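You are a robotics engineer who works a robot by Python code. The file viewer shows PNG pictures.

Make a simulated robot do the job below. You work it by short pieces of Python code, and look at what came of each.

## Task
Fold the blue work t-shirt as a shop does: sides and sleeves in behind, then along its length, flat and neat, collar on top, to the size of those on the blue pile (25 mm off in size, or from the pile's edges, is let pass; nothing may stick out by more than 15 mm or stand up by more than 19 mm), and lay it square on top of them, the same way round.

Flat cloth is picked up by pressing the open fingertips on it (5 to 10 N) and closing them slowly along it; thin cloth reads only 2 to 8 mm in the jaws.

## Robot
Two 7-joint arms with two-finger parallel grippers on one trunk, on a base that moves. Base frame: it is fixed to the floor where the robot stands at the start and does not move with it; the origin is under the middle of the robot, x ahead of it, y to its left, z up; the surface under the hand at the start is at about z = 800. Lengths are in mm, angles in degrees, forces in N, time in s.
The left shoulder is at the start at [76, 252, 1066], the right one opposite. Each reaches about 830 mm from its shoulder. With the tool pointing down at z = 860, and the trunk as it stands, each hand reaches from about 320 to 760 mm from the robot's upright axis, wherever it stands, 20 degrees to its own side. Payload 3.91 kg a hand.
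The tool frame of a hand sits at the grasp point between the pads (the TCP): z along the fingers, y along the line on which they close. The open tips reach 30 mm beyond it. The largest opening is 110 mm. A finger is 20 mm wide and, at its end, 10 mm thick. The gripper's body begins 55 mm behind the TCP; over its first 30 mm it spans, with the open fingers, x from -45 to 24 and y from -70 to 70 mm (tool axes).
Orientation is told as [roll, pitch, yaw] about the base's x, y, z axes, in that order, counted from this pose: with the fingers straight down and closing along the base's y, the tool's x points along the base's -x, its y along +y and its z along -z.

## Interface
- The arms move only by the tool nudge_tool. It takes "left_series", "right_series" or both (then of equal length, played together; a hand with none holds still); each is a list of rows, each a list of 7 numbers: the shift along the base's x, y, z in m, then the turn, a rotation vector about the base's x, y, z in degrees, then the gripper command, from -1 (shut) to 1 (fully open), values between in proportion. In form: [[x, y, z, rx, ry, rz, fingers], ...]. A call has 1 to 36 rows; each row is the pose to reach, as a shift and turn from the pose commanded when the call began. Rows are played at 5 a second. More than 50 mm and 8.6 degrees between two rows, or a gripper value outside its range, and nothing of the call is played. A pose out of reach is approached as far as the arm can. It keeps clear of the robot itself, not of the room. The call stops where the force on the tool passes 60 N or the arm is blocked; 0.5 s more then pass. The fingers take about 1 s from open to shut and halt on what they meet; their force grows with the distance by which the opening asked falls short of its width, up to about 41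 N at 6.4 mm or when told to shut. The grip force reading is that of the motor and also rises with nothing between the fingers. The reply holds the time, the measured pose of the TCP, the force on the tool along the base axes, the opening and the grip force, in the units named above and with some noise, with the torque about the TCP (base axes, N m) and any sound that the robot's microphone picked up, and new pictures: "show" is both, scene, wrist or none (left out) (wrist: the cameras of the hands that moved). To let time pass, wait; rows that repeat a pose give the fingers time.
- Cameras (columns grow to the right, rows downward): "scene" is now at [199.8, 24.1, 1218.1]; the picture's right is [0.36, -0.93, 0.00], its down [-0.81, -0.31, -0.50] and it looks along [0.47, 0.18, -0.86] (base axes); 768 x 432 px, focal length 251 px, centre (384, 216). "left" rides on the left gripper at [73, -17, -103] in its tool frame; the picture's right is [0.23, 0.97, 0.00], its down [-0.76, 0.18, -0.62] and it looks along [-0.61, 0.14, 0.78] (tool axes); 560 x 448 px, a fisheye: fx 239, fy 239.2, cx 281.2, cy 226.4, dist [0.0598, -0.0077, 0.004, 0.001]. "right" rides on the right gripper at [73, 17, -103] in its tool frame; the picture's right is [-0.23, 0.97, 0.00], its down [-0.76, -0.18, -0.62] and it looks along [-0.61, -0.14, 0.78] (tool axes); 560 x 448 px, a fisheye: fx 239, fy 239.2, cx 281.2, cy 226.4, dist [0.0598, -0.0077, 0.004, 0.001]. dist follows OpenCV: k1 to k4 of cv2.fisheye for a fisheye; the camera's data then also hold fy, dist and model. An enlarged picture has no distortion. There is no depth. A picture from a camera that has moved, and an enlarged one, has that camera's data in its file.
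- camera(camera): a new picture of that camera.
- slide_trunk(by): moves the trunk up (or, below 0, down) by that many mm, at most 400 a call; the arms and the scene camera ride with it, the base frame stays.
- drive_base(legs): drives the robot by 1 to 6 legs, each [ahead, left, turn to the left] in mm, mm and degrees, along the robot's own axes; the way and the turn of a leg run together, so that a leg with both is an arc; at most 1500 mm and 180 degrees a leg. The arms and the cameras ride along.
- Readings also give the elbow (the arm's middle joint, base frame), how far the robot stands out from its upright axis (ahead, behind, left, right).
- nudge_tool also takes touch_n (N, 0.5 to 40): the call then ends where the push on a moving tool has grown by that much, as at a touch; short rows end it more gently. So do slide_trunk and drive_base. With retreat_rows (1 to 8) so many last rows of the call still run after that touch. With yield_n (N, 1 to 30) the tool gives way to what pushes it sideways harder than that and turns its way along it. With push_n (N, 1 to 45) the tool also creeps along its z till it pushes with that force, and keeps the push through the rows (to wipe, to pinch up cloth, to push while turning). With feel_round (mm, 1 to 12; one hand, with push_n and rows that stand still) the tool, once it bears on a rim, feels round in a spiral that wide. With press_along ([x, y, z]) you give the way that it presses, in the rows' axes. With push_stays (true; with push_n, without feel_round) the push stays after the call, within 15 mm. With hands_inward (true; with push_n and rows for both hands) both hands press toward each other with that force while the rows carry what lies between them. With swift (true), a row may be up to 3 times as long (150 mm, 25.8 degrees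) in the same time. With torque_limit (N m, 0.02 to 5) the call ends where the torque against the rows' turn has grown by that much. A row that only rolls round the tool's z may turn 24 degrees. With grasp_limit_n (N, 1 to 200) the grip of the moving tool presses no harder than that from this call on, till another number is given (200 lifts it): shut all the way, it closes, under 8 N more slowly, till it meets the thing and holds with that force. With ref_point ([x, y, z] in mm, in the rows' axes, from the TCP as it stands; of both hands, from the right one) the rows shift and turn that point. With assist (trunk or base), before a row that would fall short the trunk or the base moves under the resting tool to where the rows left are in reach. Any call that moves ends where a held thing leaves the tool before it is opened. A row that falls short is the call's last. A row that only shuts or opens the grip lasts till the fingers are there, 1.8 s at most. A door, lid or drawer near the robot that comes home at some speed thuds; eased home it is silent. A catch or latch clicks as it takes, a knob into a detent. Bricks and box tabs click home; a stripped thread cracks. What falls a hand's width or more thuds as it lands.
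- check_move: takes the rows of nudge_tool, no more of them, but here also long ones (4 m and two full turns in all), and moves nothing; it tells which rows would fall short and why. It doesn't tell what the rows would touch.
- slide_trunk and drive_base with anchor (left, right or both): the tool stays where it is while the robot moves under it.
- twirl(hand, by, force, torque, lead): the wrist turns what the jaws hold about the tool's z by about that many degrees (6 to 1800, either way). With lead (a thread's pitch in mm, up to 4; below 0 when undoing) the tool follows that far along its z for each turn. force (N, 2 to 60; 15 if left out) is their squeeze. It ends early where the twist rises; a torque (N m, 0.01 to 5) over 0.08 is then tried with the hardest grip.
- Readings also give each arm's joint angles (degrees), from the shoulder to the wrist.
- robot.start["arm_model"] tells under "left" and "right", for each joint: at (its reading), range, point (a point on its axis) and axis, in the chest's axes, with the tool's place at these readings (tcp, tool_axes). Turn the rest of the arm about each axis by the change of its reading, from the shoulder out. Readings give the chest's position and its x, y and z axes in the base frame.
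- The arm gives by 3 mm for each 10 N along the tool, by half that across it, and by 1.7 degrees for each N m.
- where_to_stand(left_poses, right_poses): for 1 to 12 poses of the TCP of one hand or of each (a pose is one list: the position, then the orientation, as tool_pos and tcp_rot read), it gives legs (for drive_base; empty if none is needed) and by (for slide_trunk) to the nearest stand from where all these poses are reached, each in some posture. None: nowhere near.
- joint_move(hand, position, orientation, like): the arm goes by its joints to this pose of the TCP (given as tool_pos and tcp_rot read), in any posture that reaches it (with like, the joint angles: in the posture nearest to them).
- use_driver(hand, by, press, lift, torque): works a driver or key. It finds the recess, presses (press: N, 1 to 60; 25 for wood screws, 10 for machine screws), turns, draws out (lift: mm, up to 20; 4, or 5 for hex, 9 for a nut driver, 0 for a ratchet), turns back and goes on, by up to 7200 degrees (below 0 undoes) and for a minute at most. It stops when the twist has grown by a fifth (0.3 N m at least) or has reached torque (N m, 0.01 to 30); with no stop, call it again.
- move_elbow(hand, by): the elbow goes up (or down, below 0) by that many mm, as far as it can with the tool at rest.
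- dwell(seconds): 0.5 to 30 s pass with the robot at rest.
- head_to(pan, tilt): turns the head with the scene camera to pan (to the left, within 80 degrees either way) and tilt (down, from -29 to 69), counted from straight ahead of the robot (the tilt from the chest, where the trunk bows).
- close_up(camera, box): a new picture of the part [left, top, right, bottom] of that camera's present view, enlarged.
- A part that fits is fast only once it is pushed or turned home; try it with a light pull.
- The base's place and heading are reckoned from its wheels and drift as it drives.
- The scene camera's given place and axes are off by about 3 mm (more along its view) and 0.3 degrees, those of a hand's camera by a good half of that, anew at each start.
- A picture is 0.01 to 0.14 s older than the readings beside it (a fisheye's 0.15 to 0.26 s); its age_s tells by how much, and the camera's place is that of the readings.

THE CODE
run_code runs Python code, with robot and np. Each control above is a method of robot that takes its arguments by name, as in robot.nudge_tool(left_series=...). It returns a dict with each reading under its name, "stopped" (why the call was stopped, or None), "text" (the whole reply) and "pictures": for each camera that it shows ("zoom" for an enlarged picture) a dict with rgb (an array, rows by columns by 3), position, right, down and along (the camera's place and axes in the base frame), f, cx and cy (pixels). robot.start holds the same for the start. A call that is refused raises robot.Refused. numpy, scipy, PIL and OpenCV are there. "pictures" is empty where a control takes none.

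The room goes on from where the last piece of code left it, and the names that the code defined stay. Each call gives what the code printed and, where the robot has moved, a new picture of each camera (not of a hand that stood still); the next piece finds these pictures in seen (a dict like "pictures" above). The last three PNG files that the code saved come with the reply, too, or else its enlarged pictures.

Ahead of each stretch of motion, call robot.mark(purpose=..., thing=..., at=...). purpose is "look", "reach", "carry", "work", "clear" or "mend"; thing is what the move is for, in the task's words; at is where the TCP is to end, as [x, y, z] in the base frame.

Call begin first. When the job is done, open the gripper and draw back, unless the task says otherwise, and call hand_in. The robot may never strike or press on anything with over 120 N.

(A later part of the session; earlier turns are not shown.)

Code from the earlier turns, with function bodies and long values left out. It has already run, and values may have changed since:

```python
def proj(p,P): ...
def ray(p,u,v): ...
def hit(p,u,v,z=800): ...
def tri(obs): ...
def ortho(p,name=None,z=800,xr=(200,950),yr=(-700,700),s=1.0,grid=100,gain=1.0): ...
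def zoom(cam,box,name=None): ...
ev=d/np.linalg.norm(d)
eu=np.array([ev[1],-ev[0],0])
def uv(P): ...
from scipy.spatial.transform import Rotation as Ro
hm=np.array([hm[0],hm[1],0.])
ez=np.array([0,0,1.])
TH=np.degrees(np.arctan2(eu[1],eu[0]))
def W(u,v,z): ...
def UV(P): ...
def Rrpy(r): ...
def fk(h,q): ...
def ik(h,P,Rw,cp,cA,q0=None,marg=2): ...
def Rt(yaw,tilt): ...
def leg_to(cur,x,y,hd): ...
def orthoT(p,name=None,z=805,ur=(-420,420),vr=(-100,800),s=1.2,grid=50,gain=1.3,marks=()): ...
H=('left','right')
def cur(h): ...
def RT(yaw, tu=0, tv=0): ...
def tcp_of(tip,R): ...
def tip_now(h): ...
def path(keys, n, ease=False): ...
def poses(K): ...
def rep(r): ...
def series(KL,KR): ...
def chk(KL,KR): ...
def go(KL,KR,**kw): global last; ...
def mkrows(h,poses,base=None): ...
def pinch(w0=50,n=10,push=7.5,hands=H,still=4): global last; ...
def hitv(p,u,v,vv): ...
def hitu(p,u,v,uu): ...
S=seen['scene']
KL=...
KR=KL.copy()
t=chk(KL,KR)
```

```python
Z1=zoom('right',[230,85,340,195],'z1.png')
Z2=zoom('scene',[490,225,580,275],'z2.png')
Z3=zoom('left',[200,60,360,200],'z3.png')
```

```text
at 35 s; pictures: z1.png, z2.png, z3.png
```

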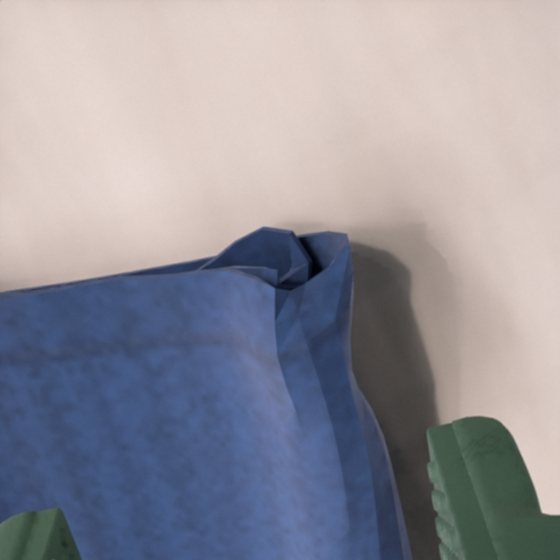

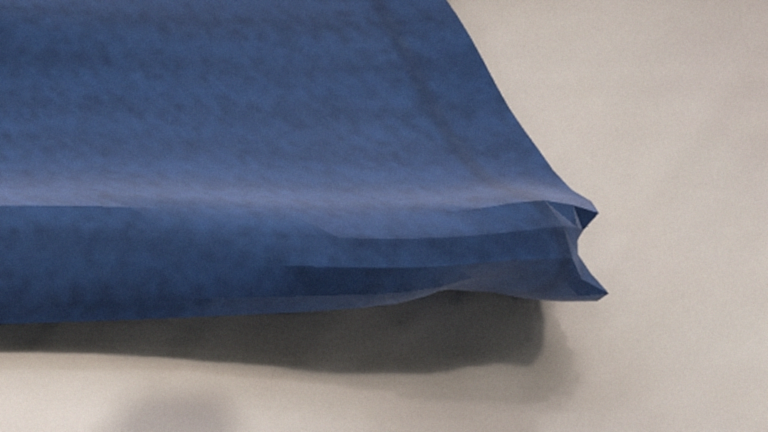

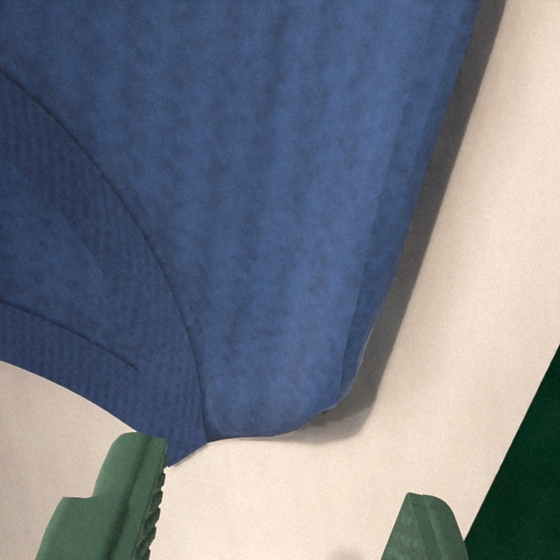

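```python
def T3(obs):
    X,e=tri(obs); return UV(X),np.round(e,1)
print('outer corner',T3([(Z1,347,234),(Z2,607,293)]))
print('top corner',T3([(Z1,276,270),(Z2,598,212)]))
print('top corner b',T3([(Z1,276,287),(Z2,548,201)]))
R1=seen['right']
print('knee R',hitv(R1,432,155,329-110),'knee L',hitv(R1,424,212,329+110),'toe',UV(hit(R1,410,112,30)),UV(hit(R1,408,162,30)))
print('thigh top',hitv(R1,550,170,329-110),hitv(R1,510,320,329-110),hitv(R1,555,255,329-110))
S=seen['scene']
print('legs',UV(hit(S,270,353,0)),UV(hit(S,613,351,0)))
Zt=zoom('right',[420,130,560,400],'z1.png')
```

```text
outer corner (array([-325.3,    2.5,  815.3]), array([0., 0.]))
top corner (array([-311.9,    4. ,  825.6]), array([0.5, 0.5]))
top corner b (array([-308.1,    9.5,  820.4]), array([2.4, 2.4]))
knee R [-604.4  219.   433.6] knee L [-619.1  439.   393.2] toe [-662.4  206.9   30. ] [-658.6  433.8   30. ]
thigh top [-930.3  219.   532. ] [-567.   219.   901.9] [-711.6  219.   807.6]
legs [-341.6  824.2    0. ] [-339.6 -673.2    0. ]
at 35 s; pictures: z1.png
```

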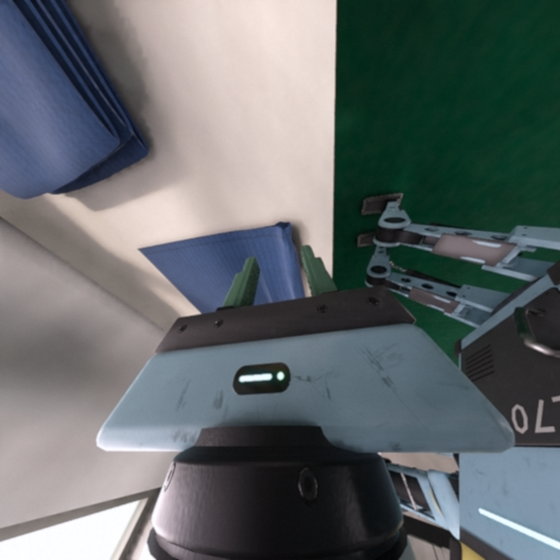

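```python
robot.mark(purpose='reach',thing='blue work t-shirt',at=list(W(-58,641,858)))
last=r=robot.drive_base(legs=[[125,0,0]]); rep(r); print(r['robot x, y, heading'],UV([*r['robot x, y, heading'][:2],0]))
KL=path([[*tip_now('left'),90,10,0,50],[-80,641,865,90,2,0,50],[-58,641,826,90,0,0,50]],[4,3])
KR=path([[*tip_now('right'),90,10,0,50],[-80,19,865,90,2,0,50],[-58,19,826,90,0,0,50]],[4,3])
t=chk(KL,KR)
if 'every row' in t:
    r=go(KL,KR,show='both'); p=r['pictures']
    orthoT(p['left'],'o1.png',ur=(-300,60),vr=(540,740),s=2,grid=20,gain=1,marks=[(-58,641)])
    orthoT(p['right'],'o2.png',ur=(-340,80),vr=(-60,140),s=2,grid=20,gain=1,marks=[(-58,19)]);
    # dry run of the whole tuck
    K=path([[-58,641,826,90,0,0,50],[-81,641,802,90,0,0,0],[-170,641,921,90,0,0,0],[-303,641,1041,90,0,0,0],[-258,641,1014,90,-3,0,0],[-180,641,938,90,-17,0,0],[-105,641,860,90,-31,0,0],[-81,641,816,90,-38,0,0],[-48,641,832,90,-24,0,26]],4)
    K2=K.copy(); K2[:,1]=19
    chk(K,K2)
```

```text
stopped None t 36.6
left tip [-195.5  642.7  899.4] rot [-9.9, -0.1, 81.1] F(uvz) [-0.2 -0.1  0.1] w 49.9 g 0.1 q [123.7, 70.7, -81.6, 128.6, -91.9, 92.3, -32.1]
right tip [-193.4   17.4  899.5] rot [-10.0, 0.1, 81.2] F(uvz) [-0.1 -0.   0. ] w 49.8 g 0.0 q [146.2, 69.6, -107.2, 128.2, -88.7, 83.9, 147.4]
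[57.7, 202.2, -9.4] [-630.8  331.1    0. ]
every row is in reach
stopped None t 38.4
left tip [-57.6 641.  825.9] rot [-0.1, -0.1, 80.8] F(uvz) [-0.   0.1  0. ] w 49.9 g 0.1 q [117.1, 48.8, -86.2, 88.1, -93.4, 89.9, -50.9]
right tip [-57.7  19.7 826.1] rot [0.1, 0.0, 81.0] F(uvz) [-0.1  0.2  0. ] w 49.8 g 0.0 q [132.0, 47.1, -108.5, 87.8, -82.7, 79.2, 128.8]
every row is in reach
at 38 s; pictures: scene, right, left, o1.png, o2.png
```

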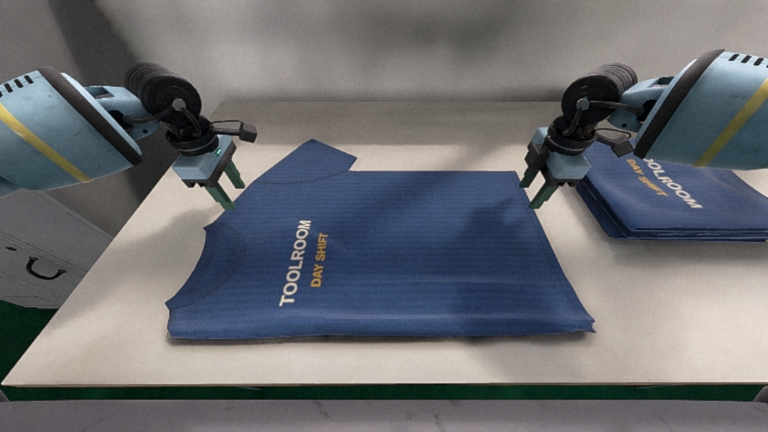

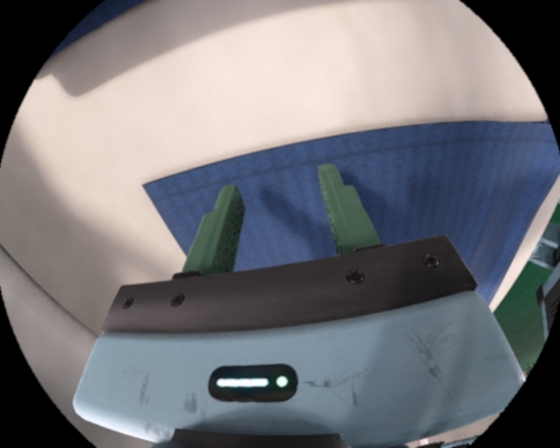

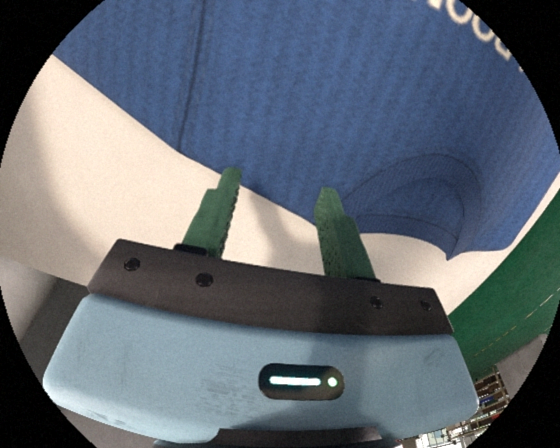

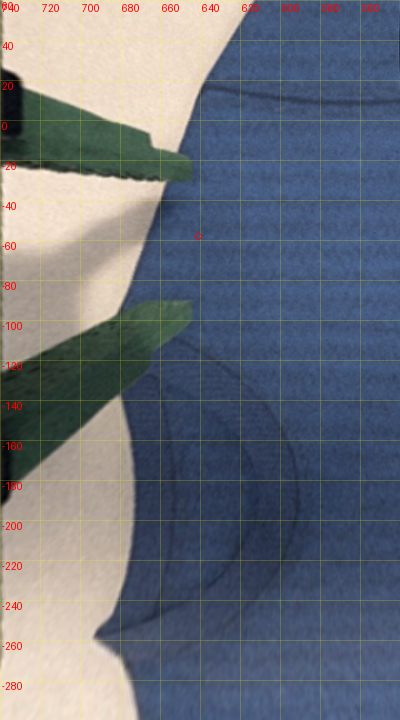

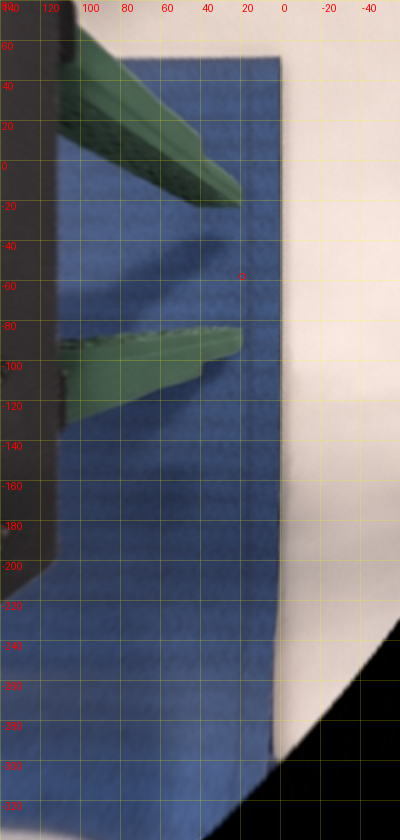

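```python
robot.mark(purpose='reach',thing='blue work t-shirt',at=list(W(-58,641,831)))
KL=path([[*tip_now('left'),90,0,0,50],[-58,641,808,90,0,0,42],[-58,641,801.5,90,0,0,42]],[2,2])
KR=path([[*tip_now('right'),90,0,0,50],[-58,19,808,90,0,0,42],[-58,19,801.5,90,0,0,42]],[2,2])
r=go(KL,KR)
def pinch2(w0,shift,n=7,push=7.5,hands=H,still=4):
    global last
    ws=[w0]*still+list(np.linspace(w0,7,n+1)[1:])+[0,0]
    rows=[[*map(float,np.array(shift)*min(1,(w0-w)/(w0-4))/1000),0,0,0,float(w/55-1)] for w in ws]
    r=robot.nudge_tool(**{h+'_series':rows for h in hands},push_n=push,show='both'); last=r; rep(r); return r
robot.mark(purpose='work',thing='blue work t-shirt',at=list(W(-77,641,830)))
r=pinch2(42,-19*eu)
zoom('right',[200,100,380,260],'z1.png'); zoom('left',[190,110,370,270],'z2.png');
```

```text
stopped None t 39.5
left tip [-58.7 641.3 801.8] rot [-0.1, -0.1, 80.7] F(uvz) [0.  0.  0.1] w 41.9 g 0.0 q [114.7, 48.7, -86.8, 87.9, -94.9, 87.5, -51.0]
right tip [-58.4  18.7 802. ] rot [0.0, 0.0, 80.9] F(uvz) [ 0.  -0.1  0.5] w 41.9 g 0.1 q [129.5, 47.0, -109.0, 87.6, -84.2, 76.8, 129.0]
stopped None t 42.3
left tip [-76.3 640.8 799.9] rot [-0.2, 0.4, 81.0] F(uvz) [1.5 0.5 8.5] w 5.7 g 5.3 q [113.9, 51.3, -86.5, 92.5, -94.9, 87.1, -48.6]
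right tip [-76.2  18.9 800.7] rot [-0.4, 0.0, 80.9] F(uvz) [1.3 0.7 6.9] w 6.0 g 5.0 q [129.7, 49.6, -109.1, 92.7, -85.7, 76.4, 131.8]
at 43 s; pictures: scene, right, left, z1.png, z2.png
```

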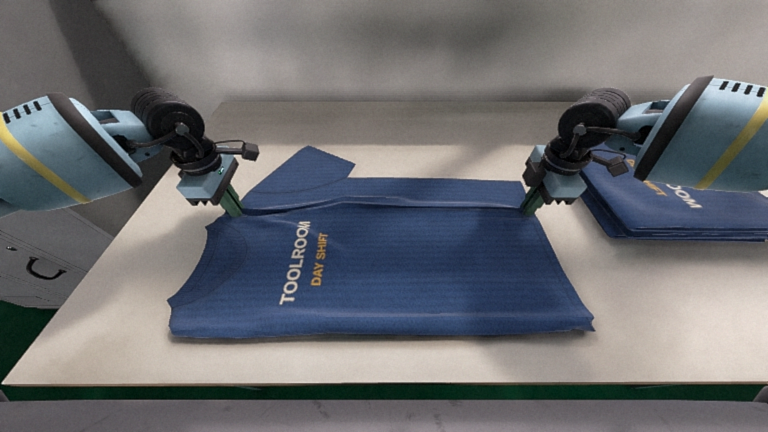

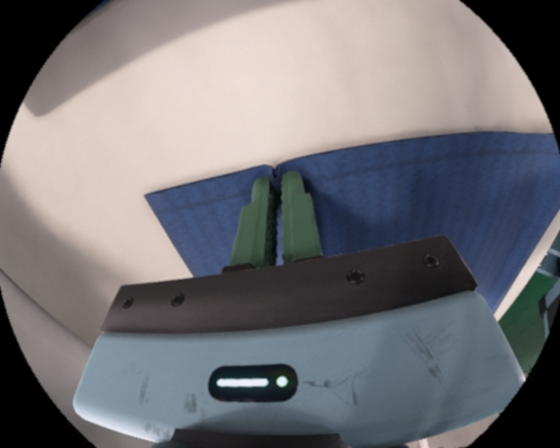

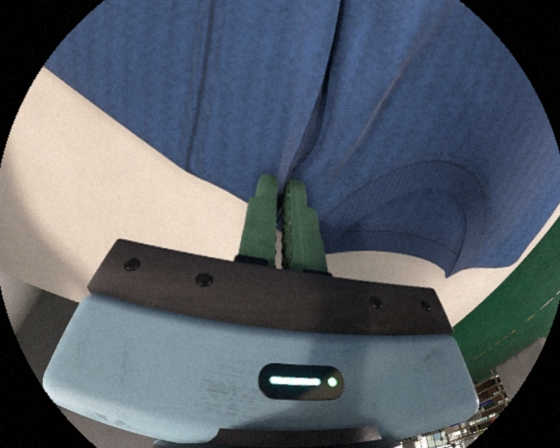

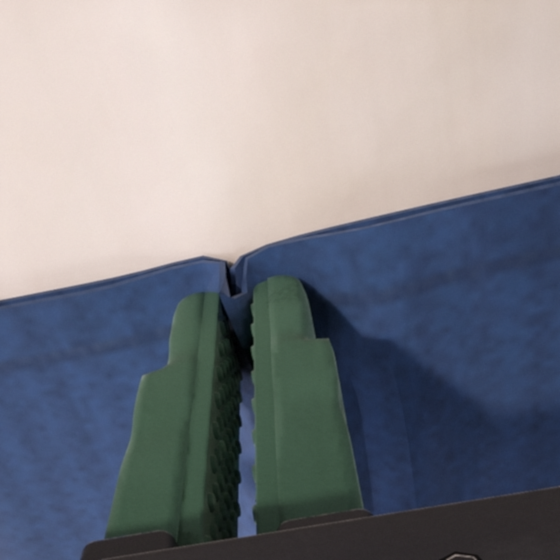

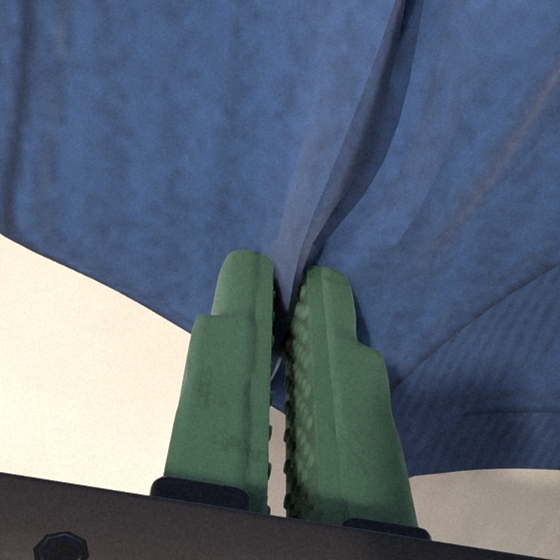

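```python
robot.mark(purpose='work',thing='blue work t-shirt',at=list(W(-303,642,1071)))
KL=path([[-76.3,641,801,90,0,0,0],[-76.5,641,803,90,0,0,0],[-97,641.5,850,90,0,0,0],[-170,642,921,90,0,0,0],[-250,642,1000,90,0,0,0],[-300,642,1043,90,0,0,0]],[2,4,5,5,5])
KR=KL.copy(); KR[:,1]=19-(KL[:,1]-641)
t=chk(KL,KR)
if 'every row' in t:
    r=go(KL,KR,show='both')
    Z1=zoom('right',[190,40,370,220],'z1.png');Z2=zoom('left',[150,0,400,220],'z2.png')
```

```text
every row is in reach
stopped None t 47.6
left tip [-301.6  642.  1038.7] rot [0.2, -0.3, 81.2] F(uvz) [ 0.2 -0.6 -0.7] w 5.7 g 5.6 q [140.1, 70.3, -68.5, 130.0, -58.3, 114.4, -21.8]
right tip [-301.2   17.8 1038.1] rot [0.3, 0.1, 80.7] F(uvz) [-0.3  0.8 -0.6] w 3.6 g 41.4 q [158.5, 71.3, -89.6, 129.9, -57.1, 108.6, 154.3]
at 49 s; pictures: scene, right, left, z1.png, z2.png
```

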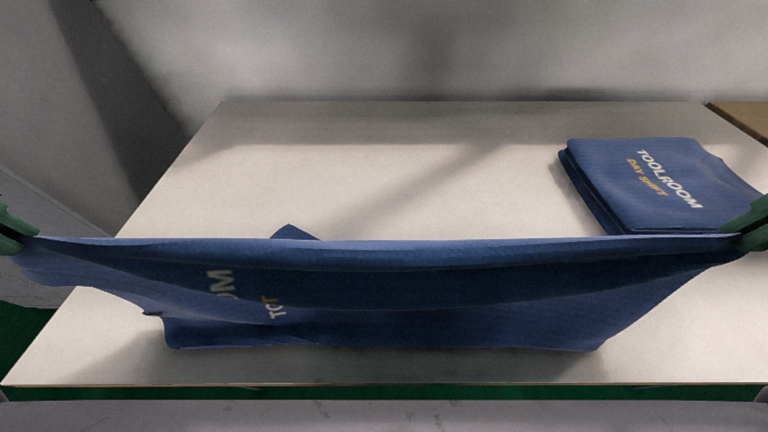

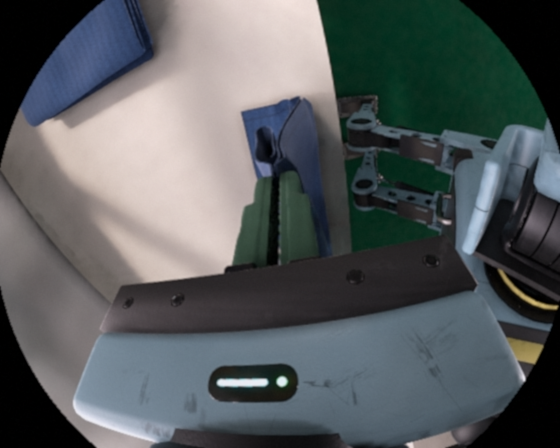

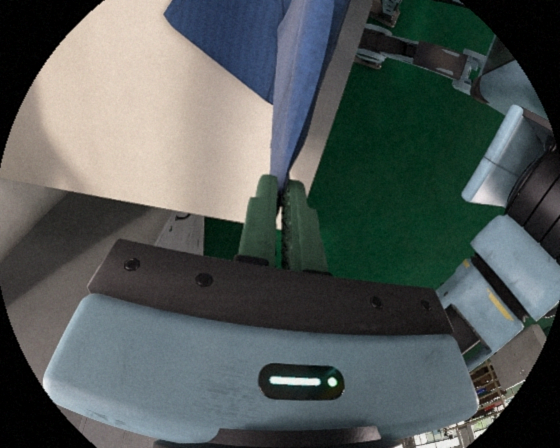

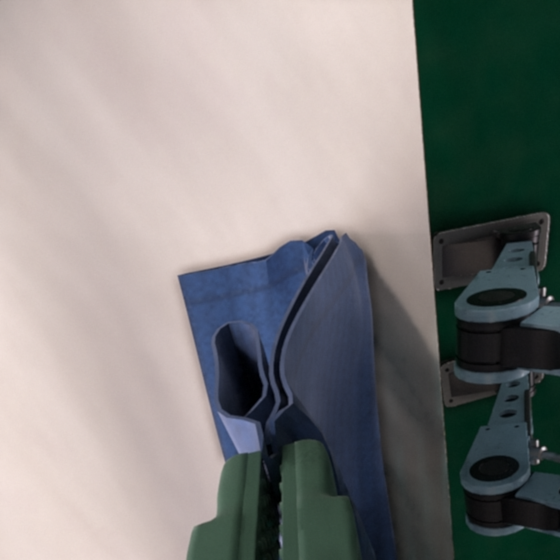

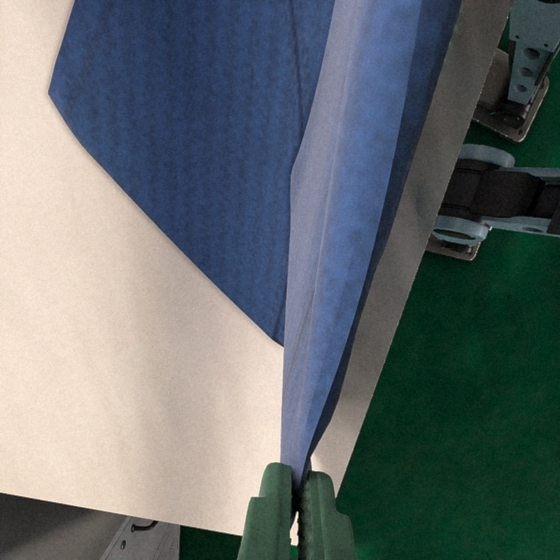

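```python
print('near sleeve tip',UV(hit(Z2,49,94,804)),UV(hit(seen['scene'],289,224,804)))
print('near hem corner',UV(hit(Z1,178,275,804)),'roll',UV(hit(Z1,335,232,812)))
print('far flap end',hitv(Z1,230,322,0))
S=seen['scene']; print('near fold',UV(hit(S,180,348,808)),UV(hit(S,400,346,808)),UV(hit(S,595,350,808)))
print('ridge',[hitu(S,u,v,-298) for u,v in ((60,237),(200,239),(384,240),(600,237),(720,234))])
```

```text
near sleeve tip [-107.8  525.   804. ] [-110.4  527.3  804. ]
near hem corner [-244.1    1.7  804. ] roll [-334.9    0.2  812. ]
far flap end [-285.3   -0.   942.7]
near fold [-344.   635.7  808. ] [-341.7  304.9  808. ] [-347.5   13.2  808. ]
ridge [array([-298. ,  615. , 1041.3]), array([-298. ,  493.5, 1037.9]), array([-298. ,  329. , 1035.9]), array([-298. ,  137.4, 1040.5]), array([-298. ,   35.7, 1045.1])]
at 49 s; pictures: none, as the robot has not moved
```

```python
print(last['text'])
r=robot.camera(camera='left'); print(r['text'], UV(r['pictures']['left']['position']), UV(last['pictures']['left']['position']))
KL=path([[-301,642,1040,90,0,0,0],[-320,642,1056,90,0,0,0],[-314,642,1046,90,0,0,0],[-300,642,1030,90,0,0,0],[-272,642,1014,90,-3,0,0],[-194,642,938,90,-17,0,0],[-119,642,860,90,-32,0,0],[-98,642,829,90,-38,0,0],[-90,642,817,90,-40,0,0]],[3,2,2,2,6,6,3,3])
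KR=KL.copy(); KR[:,1]=18
t=chk(KL,KR)
```

```text
clock: 47.6
left_tool_pos: [432.1, 456.8, 1068.7]
left_tcp_rot: [0.2, -0.3, 81.2]
left_wrist_force: [0.1, -0.6, -0.7]
left_moment: [-0.03, 0.04, -0.01]
left_gripper_width: 5.7
left_grip_force: 5.6
left_joint angles: [140.1, 70.3, -68.5, 130.0, -58.3, 114.4, -21.8]
left_elbow: [345.8, 717.0, 1118.8]
right_tool_pos: [333.6, -159.4, 1068.1]
right_tcp_rot: [0.3, 0.1, 80.7]
right_wrist_force: [-0.2, 0.8, -0.6]
right_moment: [0.02, -0.04, -0.02]
right_gripper_width: 3.6
right_grip_force: 41.4
right_joint angles: [158.5, 71.3, -89.6, 129.9, -57.1, 108.6, 154.3]
right_elbow: [149.0, -379.0, 1145.9]
left joints allow a turn about the tool's z of: [150.0, -200.0]
right joints allow a turn about the tool's z of: [20.0, -330.0]
trunk travel left (down, up): [-328.0, 186.0]
robot x, y, heading: [58.1, 202.1, -9.4]
stands out: [390.0, 310.0, 630.0, 620.0]
chest position: [114.2, 191.4, 1076.5]
chest axes: [[0.8369, -0.1351, -0.5305], [0.1594, 0.9872, 0.0], [0.5237, -0.0846, 0.8477]]
head pan, tilt: [0.0, 52.0]
taken [-284.8  568.7 1171.4] [-284.4  568.8 1171.7]
every row is in reach
at 49 s; pictures: scene
```

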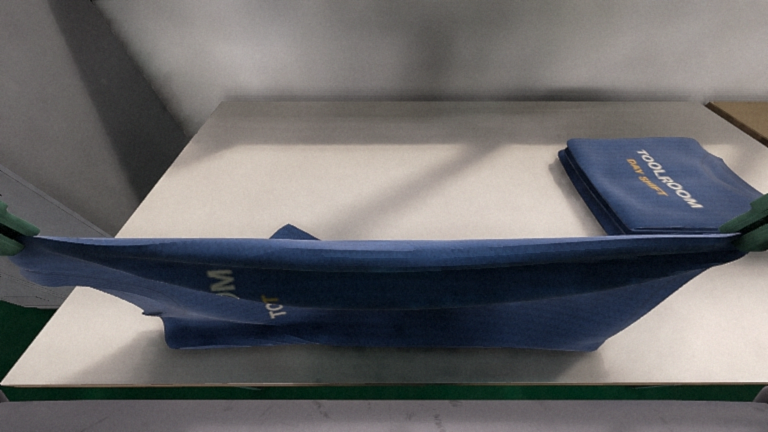

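```python
robot.mark(purpose='work',thing='blue work t-shirt',at=list(W(-72,642,840)))
KA,KB=KL[:15],KL[15:]
def two(K,v=18):
    K2=K.copy(); K2[:,1]=v; return K,K2
r=go(*two(KA),show='both')
Z1=zoom('right',[190,40,370,220],'z1.png');Z2=zoom('left',[150,0,400,220],'z2.png')
```

```text
stopped None t 52.6
left tip [-194.   641.7  937.6] rot [17.1, 0.2, 80.6] F(uvz) [ 0.  -0.7 -0.9] w 5.6 g 4.8 q [134.3, 57.8, -91.8, 104.7, -68.3, 107.9, -40.1]
right tip [-194.3   18.   938.2] rot [16.9, 0.0, 81.0] F(uvz) [-0.1  0.6  0.1] w 3.6 g 41.1 q [139.7, 57.2, -98.6, 104.8, -66.4, 105.0, 139.2]
at 54 s; pictures: scene, right, left, z1.png, z2.png
```

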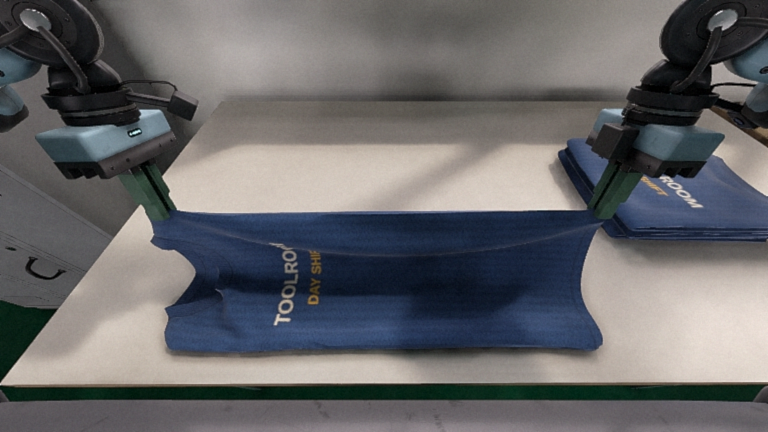

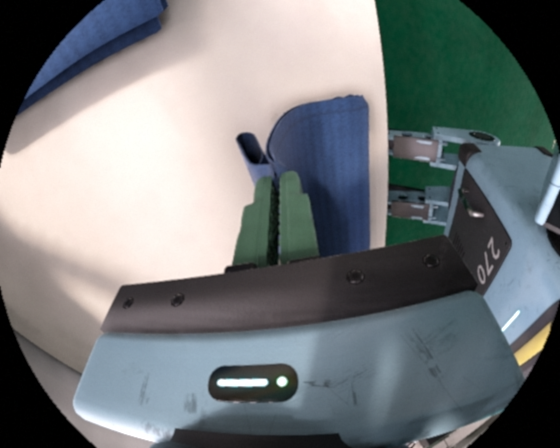

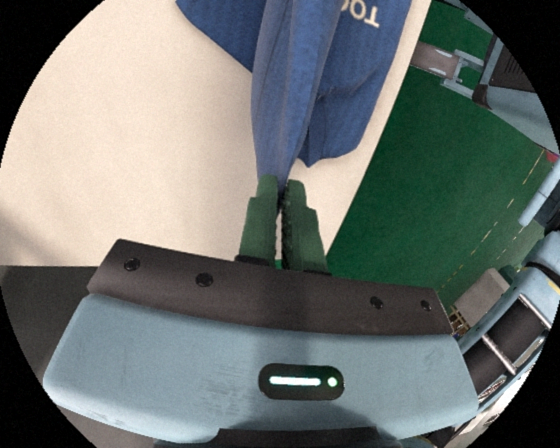

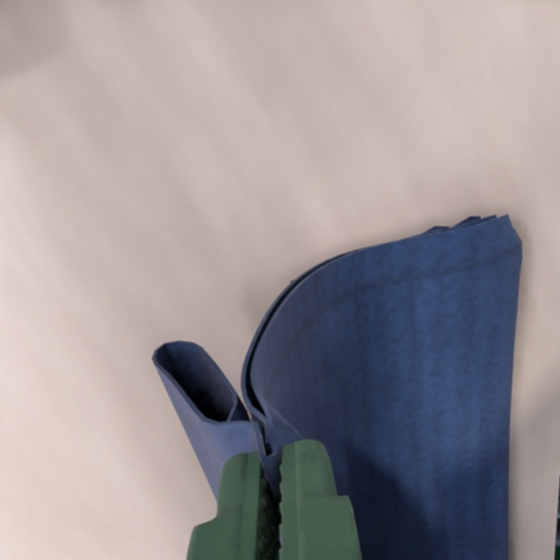

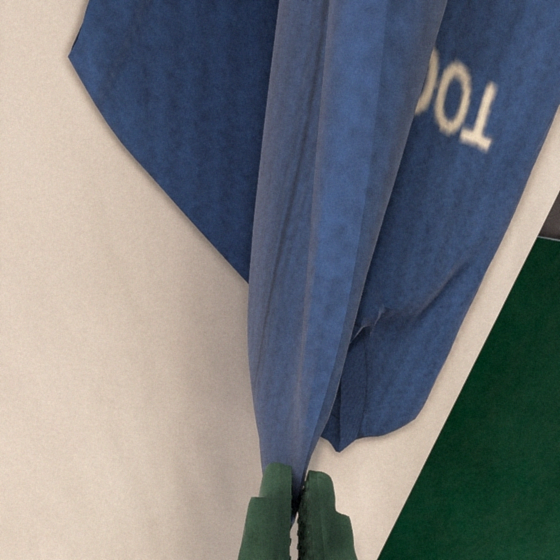

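```python
robot.mark(purpose='work',thing='blue work t-shirt',at=list(W(-42,642,840)))
K=path([[-194,642,938,90,-17,0,0],[-172,642,900,90,-20,0,0],[-130,642,868,90,-29,0,0],[-95,642,840,90,-36,0,0],[-72,642,822,90,-38,0,0],[-60,642,816,90,-38,0,0]],[3,4,4,3,2])
t=chk(*two(K))
if 'every row' in t:
    r=go(*two(K),show='both')
    Z1=zoom('right',[190,70,400,240],'z1.png');Z2=zoom('scene',[150,170,620,370],'z2.png')
    orthoT(Z2,'o1.png',z=810,ur=(-420,100),vr=(-100,800));
```

```text
every row is in reach
stopped None t 57.9
left tip [-59.6 642.7 815.9] rot [37.7, -0.2, 80.7] F(uvz) [ 0.2 -0.3 -0.5] w 5.5 g 4.4 q [120.8, 15.7, -118.4, 24.0, -60.2, 115.1, -83.9]
right tip [-59.6  18.1 816.4] rot [38.0, 0.2, 80.6] F(uvz) [-0.1  0.5 -0.1] w 3.6 g 41.0 q [119.9, 14.9, -115.9, 22.1, -62.4, 116.2, 96.0]
at 58 s; pictures: scene, right, left, z1.png, z2.png, o1.png
```

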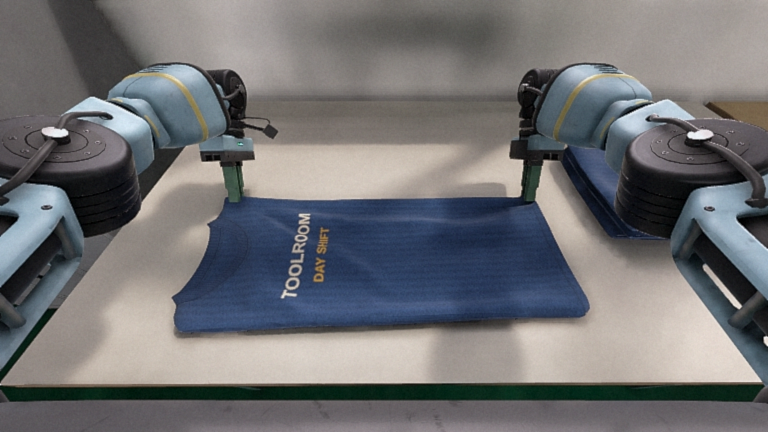

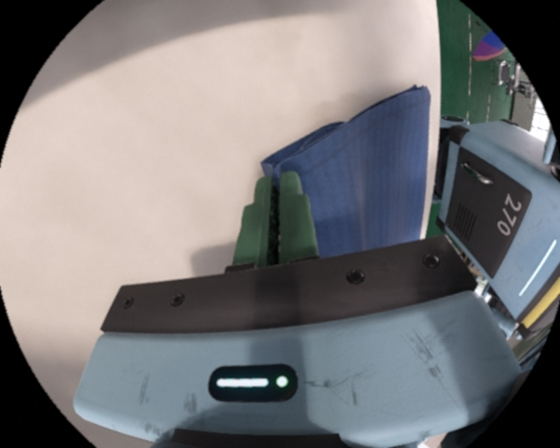

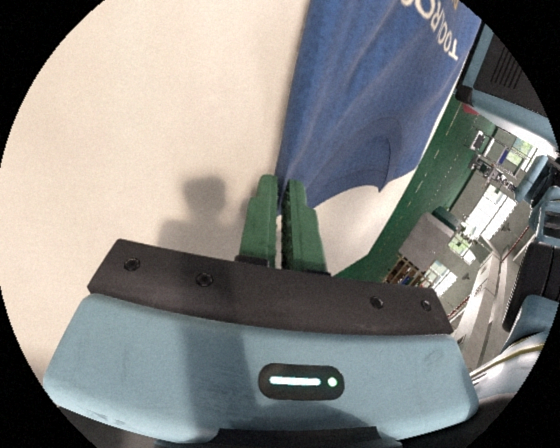

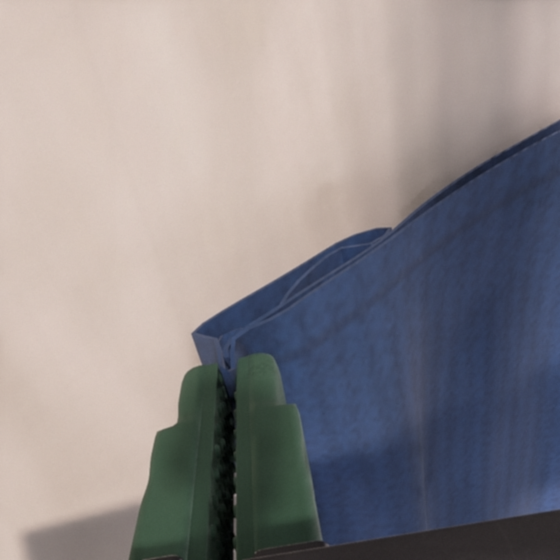

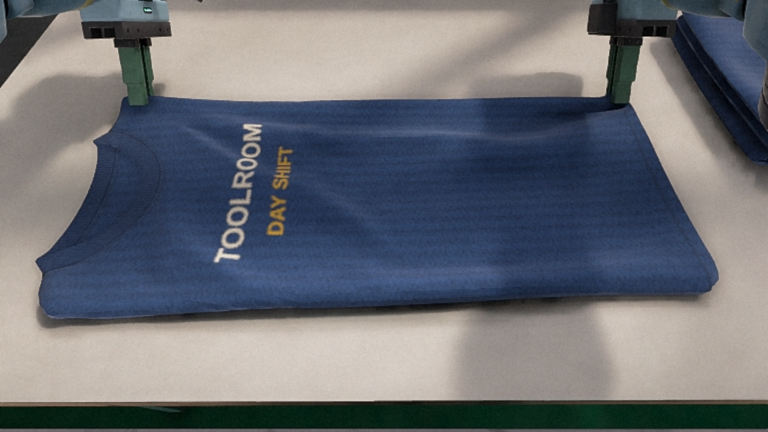

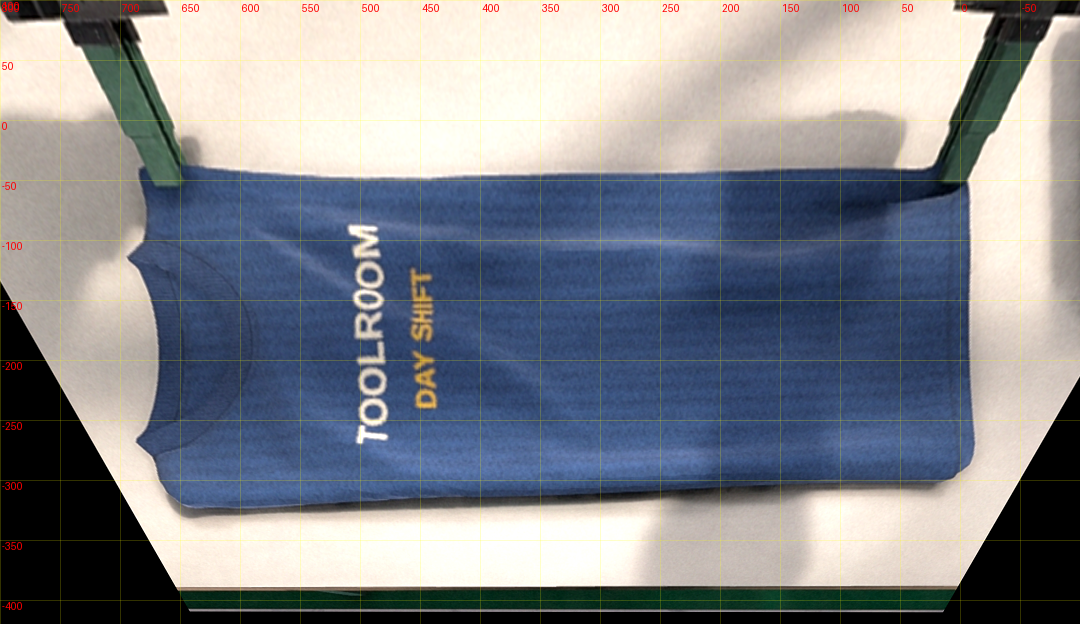

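```python
robot.mark(purpose='clear',thing='blue work t-shirt',at=list(W(-60,642,950)))
K=path([[-60,642,816,90,-38,0,0],[-58,642,819,90,-37,0,12],[-54,642,823,90,-35,0,22],[-26,642,834,90,-22,0,26],[-24,642,865,90,-12,0,40],[-60,642,920,90,0,0,50]],[2,2,4,2,3])
t=chk(*two(K))
if 'every row' in t:
    r=go(*two(K),show='both')
    Z1=zoom('right',[190,70,440,240],'z1.png');Z2=zoom('scene',[150,170,620,370],'z2.png')
    orthoT(Z2,'o1.png',z=812,ur=(-420,100),vr=(-100,800));
```

```text
every row is in reach
stopped None t 61.0
left tip [-60.3 641.3 920.3] rot [0.2, 0.2, 80.7] F(uvz) [ 0.1 -0.1  0. ] w 50.4 g 0.0 q [148.6, 45.4, -117.5, 86.9, -70.9, 83.5, -54.2]
right tip [-60.3  17.6 919.9] rot [-0.2, -0.3, 81.2] F(uvz) [ 0.3 -0.2  0.4] w 49.7 g 0.0 q [149.2, 45.3, -118.4, 87.3, -70.6, 82.6, 125.8]
at 61 s; pictures: scene, right, left, z1.png, z2.png, o1.png
```

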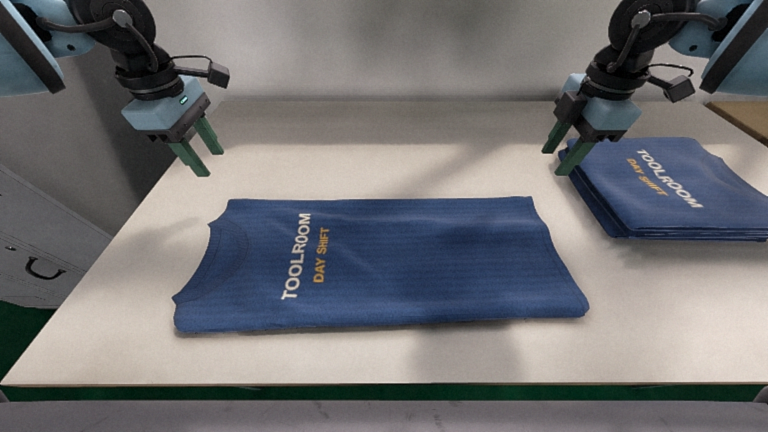

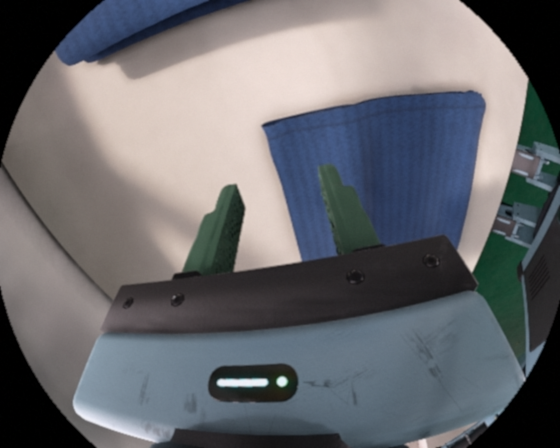

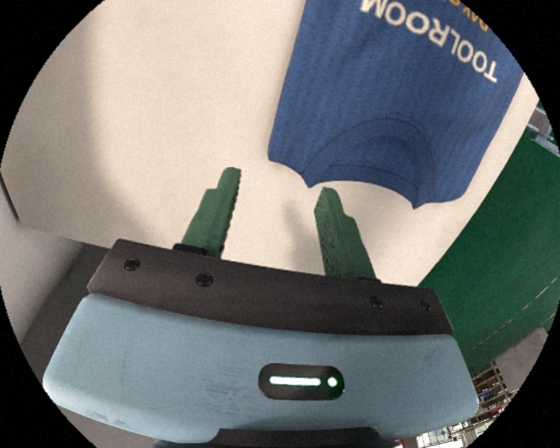

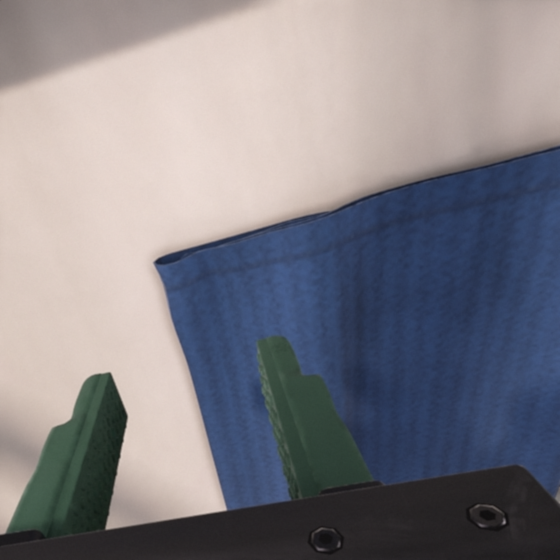

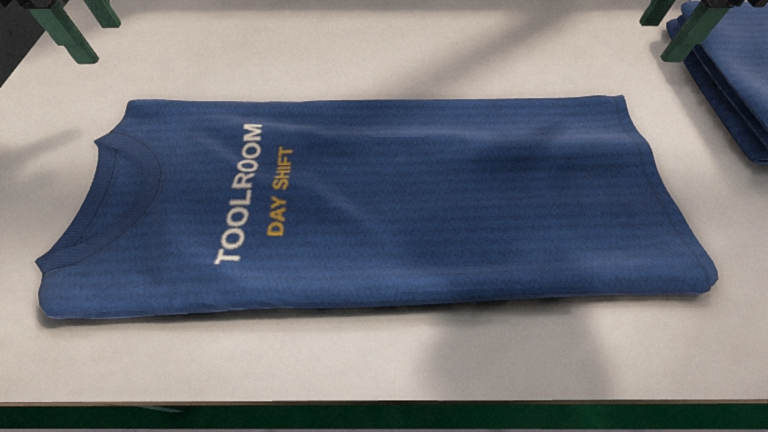

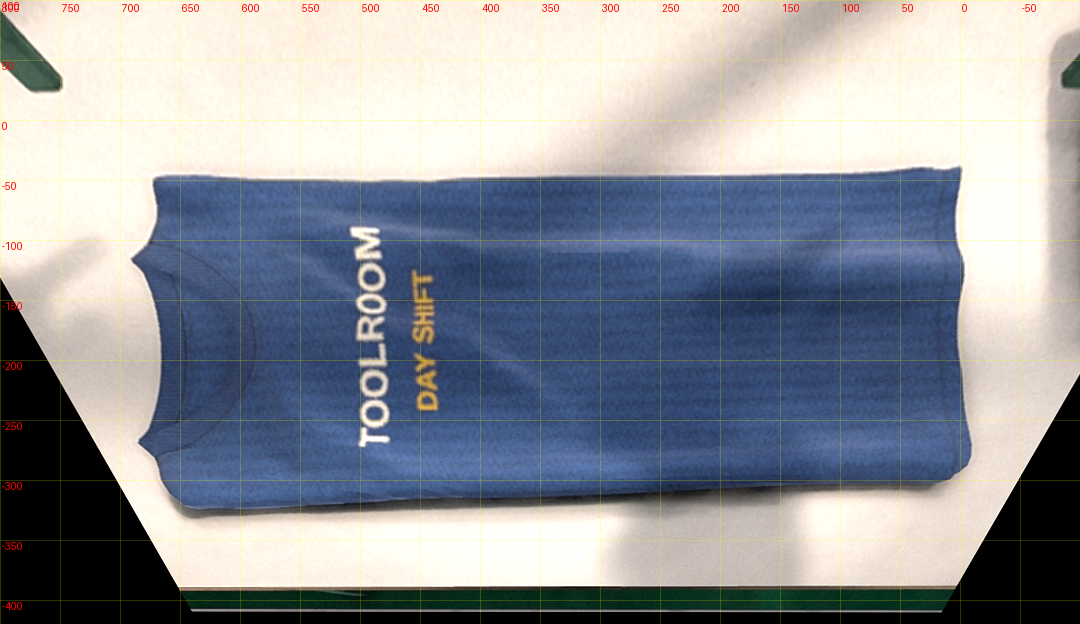

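```python
Za=zoom('right',[430,70,500,140],'z1.png')
Zb=zoom('scene',[530,280,610,325],'z2.png')
Zc=zoom('left',[250,0,530,230],'z3.png')
```

```text
at 61 s; pictures: z1.png, z2.png, z3.png
```

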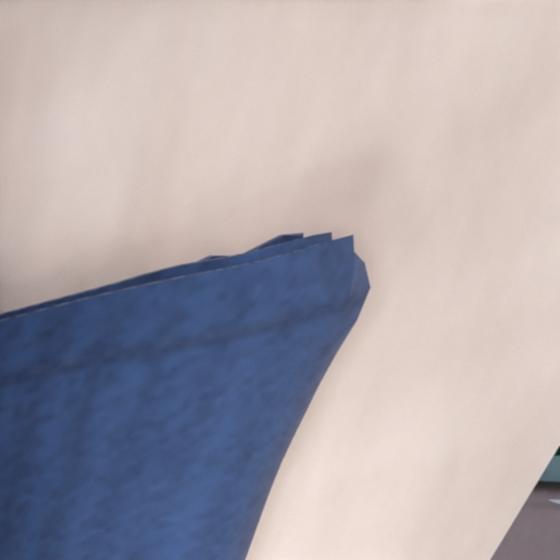

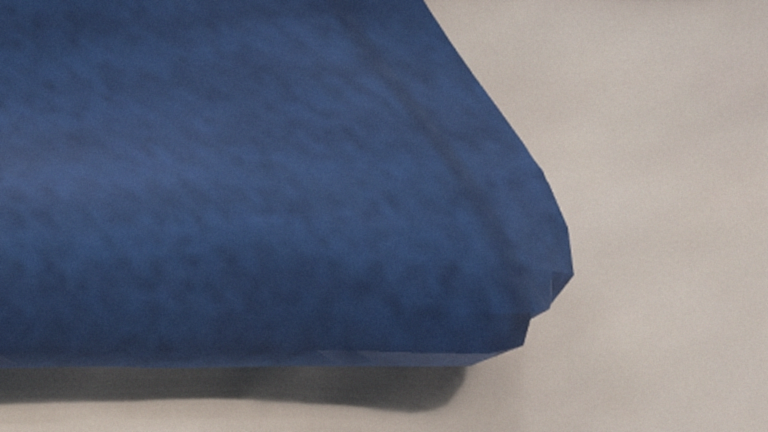

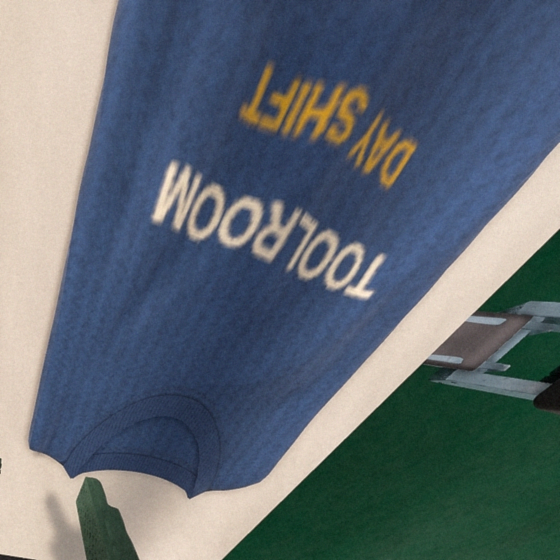

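```python
rep(last)
print('hem near top',T3([(Za,352,236),(Zb,573,274)]))
print('hem near outer',T3([(Za,369,289),(Zb,523,346)]))
print('hem far',T3([(Z1,156,262),(Z2,623,96)]))
print('collar near',T3([(Zc,191,497),(Z2,36,262)]))
print('collar far',T3([(Zc,72,478),(Z2,94,141)]))
print('shoulder far',T3([(Zc,30,448),(Z2,129,102)]))
print('T top',T3([(Zc,370,297),(Z2,215,263)]))
print('M top',T3([(Zc,152,222),(Z2,245,124)]))
print('D',T3([(Zc,414,141),(Z2,282,236)]))
print('T2',T3([(Zc,241,119),(Z2,279,147)]))
print('edges at mid',[UV(hit(Z2,u,v,z)) for u,v,z in ((385,100,816),(385,305,809))])
```

```text
stopped None t 61.0
left tip [-60.3 641.3 920.3] rot [0.2, 0.2, 80.7] F(uvz) [ 0.1 -0.1  0. ] w 50.4 g 0.0 q [148.6, 45.4, -117.5, 86.9, -70.9, 83.5, -54.2]
right tip [-60.3  17.6 919.9] rot [-0.2, -0.3, 81.2] F(uvz) [ 0.3 -0.2  0.4] w 49.7 g 0.0 q [149.2, 45.3, -118.4, 87.3, -70.6, 82.6, 125.8]
hem near top (array([-289.2,   -3.4,  815.7]), array([0.3, 0.3]))
hem near outer (array([-300.3,    9.5,  813.9]), array([0.1, 0.1]))
hem far (array([-44.6,   2. , 815.2]), array([0.3, 0.3]))
collar near (array([-265.7,  692.2,  800.5]), array([0.6, 0.6]))
collar far (array([-110.2,  697.7,  803.1]), array([0., 0.]))
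shoulder far (array([-54.5, 667.9, 815.4]), array([0.2, 0.2]))
T top (array([-273.3,  498.5,  817.1]), array([0.9, 0.9]))
M top (array([-98.9, 503.1, 822.4]), array([1.5, 1.5]))
D (array([-239.2,  436.9,  805.6]), array([0.5, 0.5]))
T2 (array([-129.8,  456.8,  815.6]), array([1.5, 1.5]))
edges at mid [array([-51.9, 325. , 816. ]), array([-311.3,  326.4,  809. ])]
at 61 s; pictures: none, as the robot has not moved
```

```python
def pose6(k):
    R=RT(*k[3:6]); return [*map(float,tcp_of(k[:3],R)),*map(float,R.as_euler('xyz',degrees=True))]
def wts(KL,KR):
    r=robot.where_to_stand(left_poses=[pose6(k) for k in KL],right_poses=[pose6(k) for k in KR]); print(r['text'].replace('\n',' | ')); return r
print(UV([*last['robot x, y, heading'][:2],0]))
# left far, right near on the pile
top=lambda u,yaw,t:[u,-480,1227,yaw,0,-t]
mid=lambda u,yaw,t:[u,-290,1050,yaw,0,-t]
end=lambda u,yaw,t:[u,-140,875,yaw,0,-t]
print('top');wts([top(85,0,15)],[top(-130,-180,0)])
print('end');wts([end(85,0,35)],[end(-130,-180,35)])
print('all');wts([top(85,0,15),mid(85,0,25),end(85,0,35)],[top(-130,-180,0),mid(-130,-180,10),end(-130,-180,30)])
print('pick');wts([[-287,328,803,180,0,0]],[[-75,328,803,0,0,0]])
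print('pick+lift');wts([[-287,328,803,180,0,0],[-287,328,1200,180,0,0]],[[-75,328,803,0,0,0],[-75,328,1200,0,0,0]])
for z in (1100,1200,1300,1400):
    print(z); wts([[200,583,z,90,0,0]],[[200,79,z,-90,0,0]])
```

```text
[-630.5  331.1    0. ]
top
legs: [[150.0, -675.0, 0.0], [0.0, 0.0, -30.0]] | by: 100.0
end
legs: [[150.0, -300.0, 0.0], [0.0, 0.0, -15.0]] | by: 0.0
all
legs: None | by: None
pick
legs: [[75.0, 0.0, 0.0]] | by: 0.0
pick+lift
legs: [[0.0, -75.0, 0.0], [0.0, 0.0, 30.0]] | by: 100.0
1100
legs: [[225.0, 0.0, 0.0]] | by: 100.0
1200
legs: [[225.0, 0.0, 0.0]] | by: 100.0
1300
legs: None | by: None
1400
legs: None | by: None
at 61 s; pictures: scene
```

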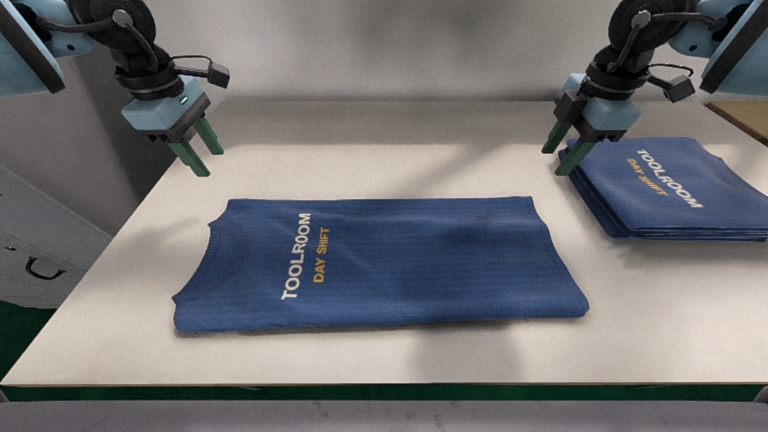

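```python
def stand_now():
    x,y,h=last['robot x, y, heading']; s=UV([x,y,0]); return np.array([s[0],s[1],h-TH])
def virt(K,st,dz):
    # poses as they would stand relative to the robot if it stood at st with the trunk dz higher
    sn=stand_now(); Q=Ro.from_rotvec(ez*(sn[2]-st[2]),degrees=True)
    return [(W(sn[0],sn[1],0)+Q.apply(P-W(st[0],st[1],dz)),Q*R,w) for P,R,w in poses(K)]
def pair(c,al,z,half=107,tl=0,tr=0,w=0,sp=0):
    # al: direction from left hand to right hand; tl,tr: fingers lean toward -v ; sp: wrists lean apart
    d=np.array([np.cos(np.radians(al)),np.sin(np.radians(al))])
    L=[c[0]-half*d[0],c[1]-half*d[1],z,180+al,sp*d[0],-tl+sp*d[1],w]
    R=[c[0]+half*d[0],c[1]+half*d[1],z,al,-sp*d[0],-tr-sp*d[1],w]
    return L,R
def vchk(segs,dz):
    PL=[];PR=[]
    for st,prs in segs:
        PL+=virt([p[0] for p in prs],st,dz); PR+=virt([p[1] for p in prs],st,dz)
    return robot.check_move(left_series=mkrows('left',PL),right_series=mkrows('right',PR))['text']
def lead(st):
    # from the present pose to over the pick
    out=[]
    for f in (0.33,0.66):
        sn=stand_now(); 
        out.append(([-60,641-f*150,950,90+f*60,0,0,50],[-60,18+f*150,950,-270+f*240,0,0,50]))
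    return (stand_now(),out)
for st in ([-620,328,0],[-620,200,15],[-600,130,25],[-580,60,35]):
  for dz in (185,):
    prs=[pair((-181,328),1,z,w=50) for z in (900,803,950,1100,1200)]
    l=lead(st); l=(l[0],[([*a[:2],a[2]+dz,*a[3:]],[*b[:2],b[2]+dz,*b[3:]]) for a,b in l[1]])
    print(st,dz,vchk([l,(st,prs)],dz))
```

```text
[-620, 328, 0] 185 every row is in reach
[-620, 200, 15] 185 every row is in reach
[-600, 130, 25] 185 every row is in reach
[-580, 60, 35] 185 every row is in reach
at 61 s; pictures: scene
```

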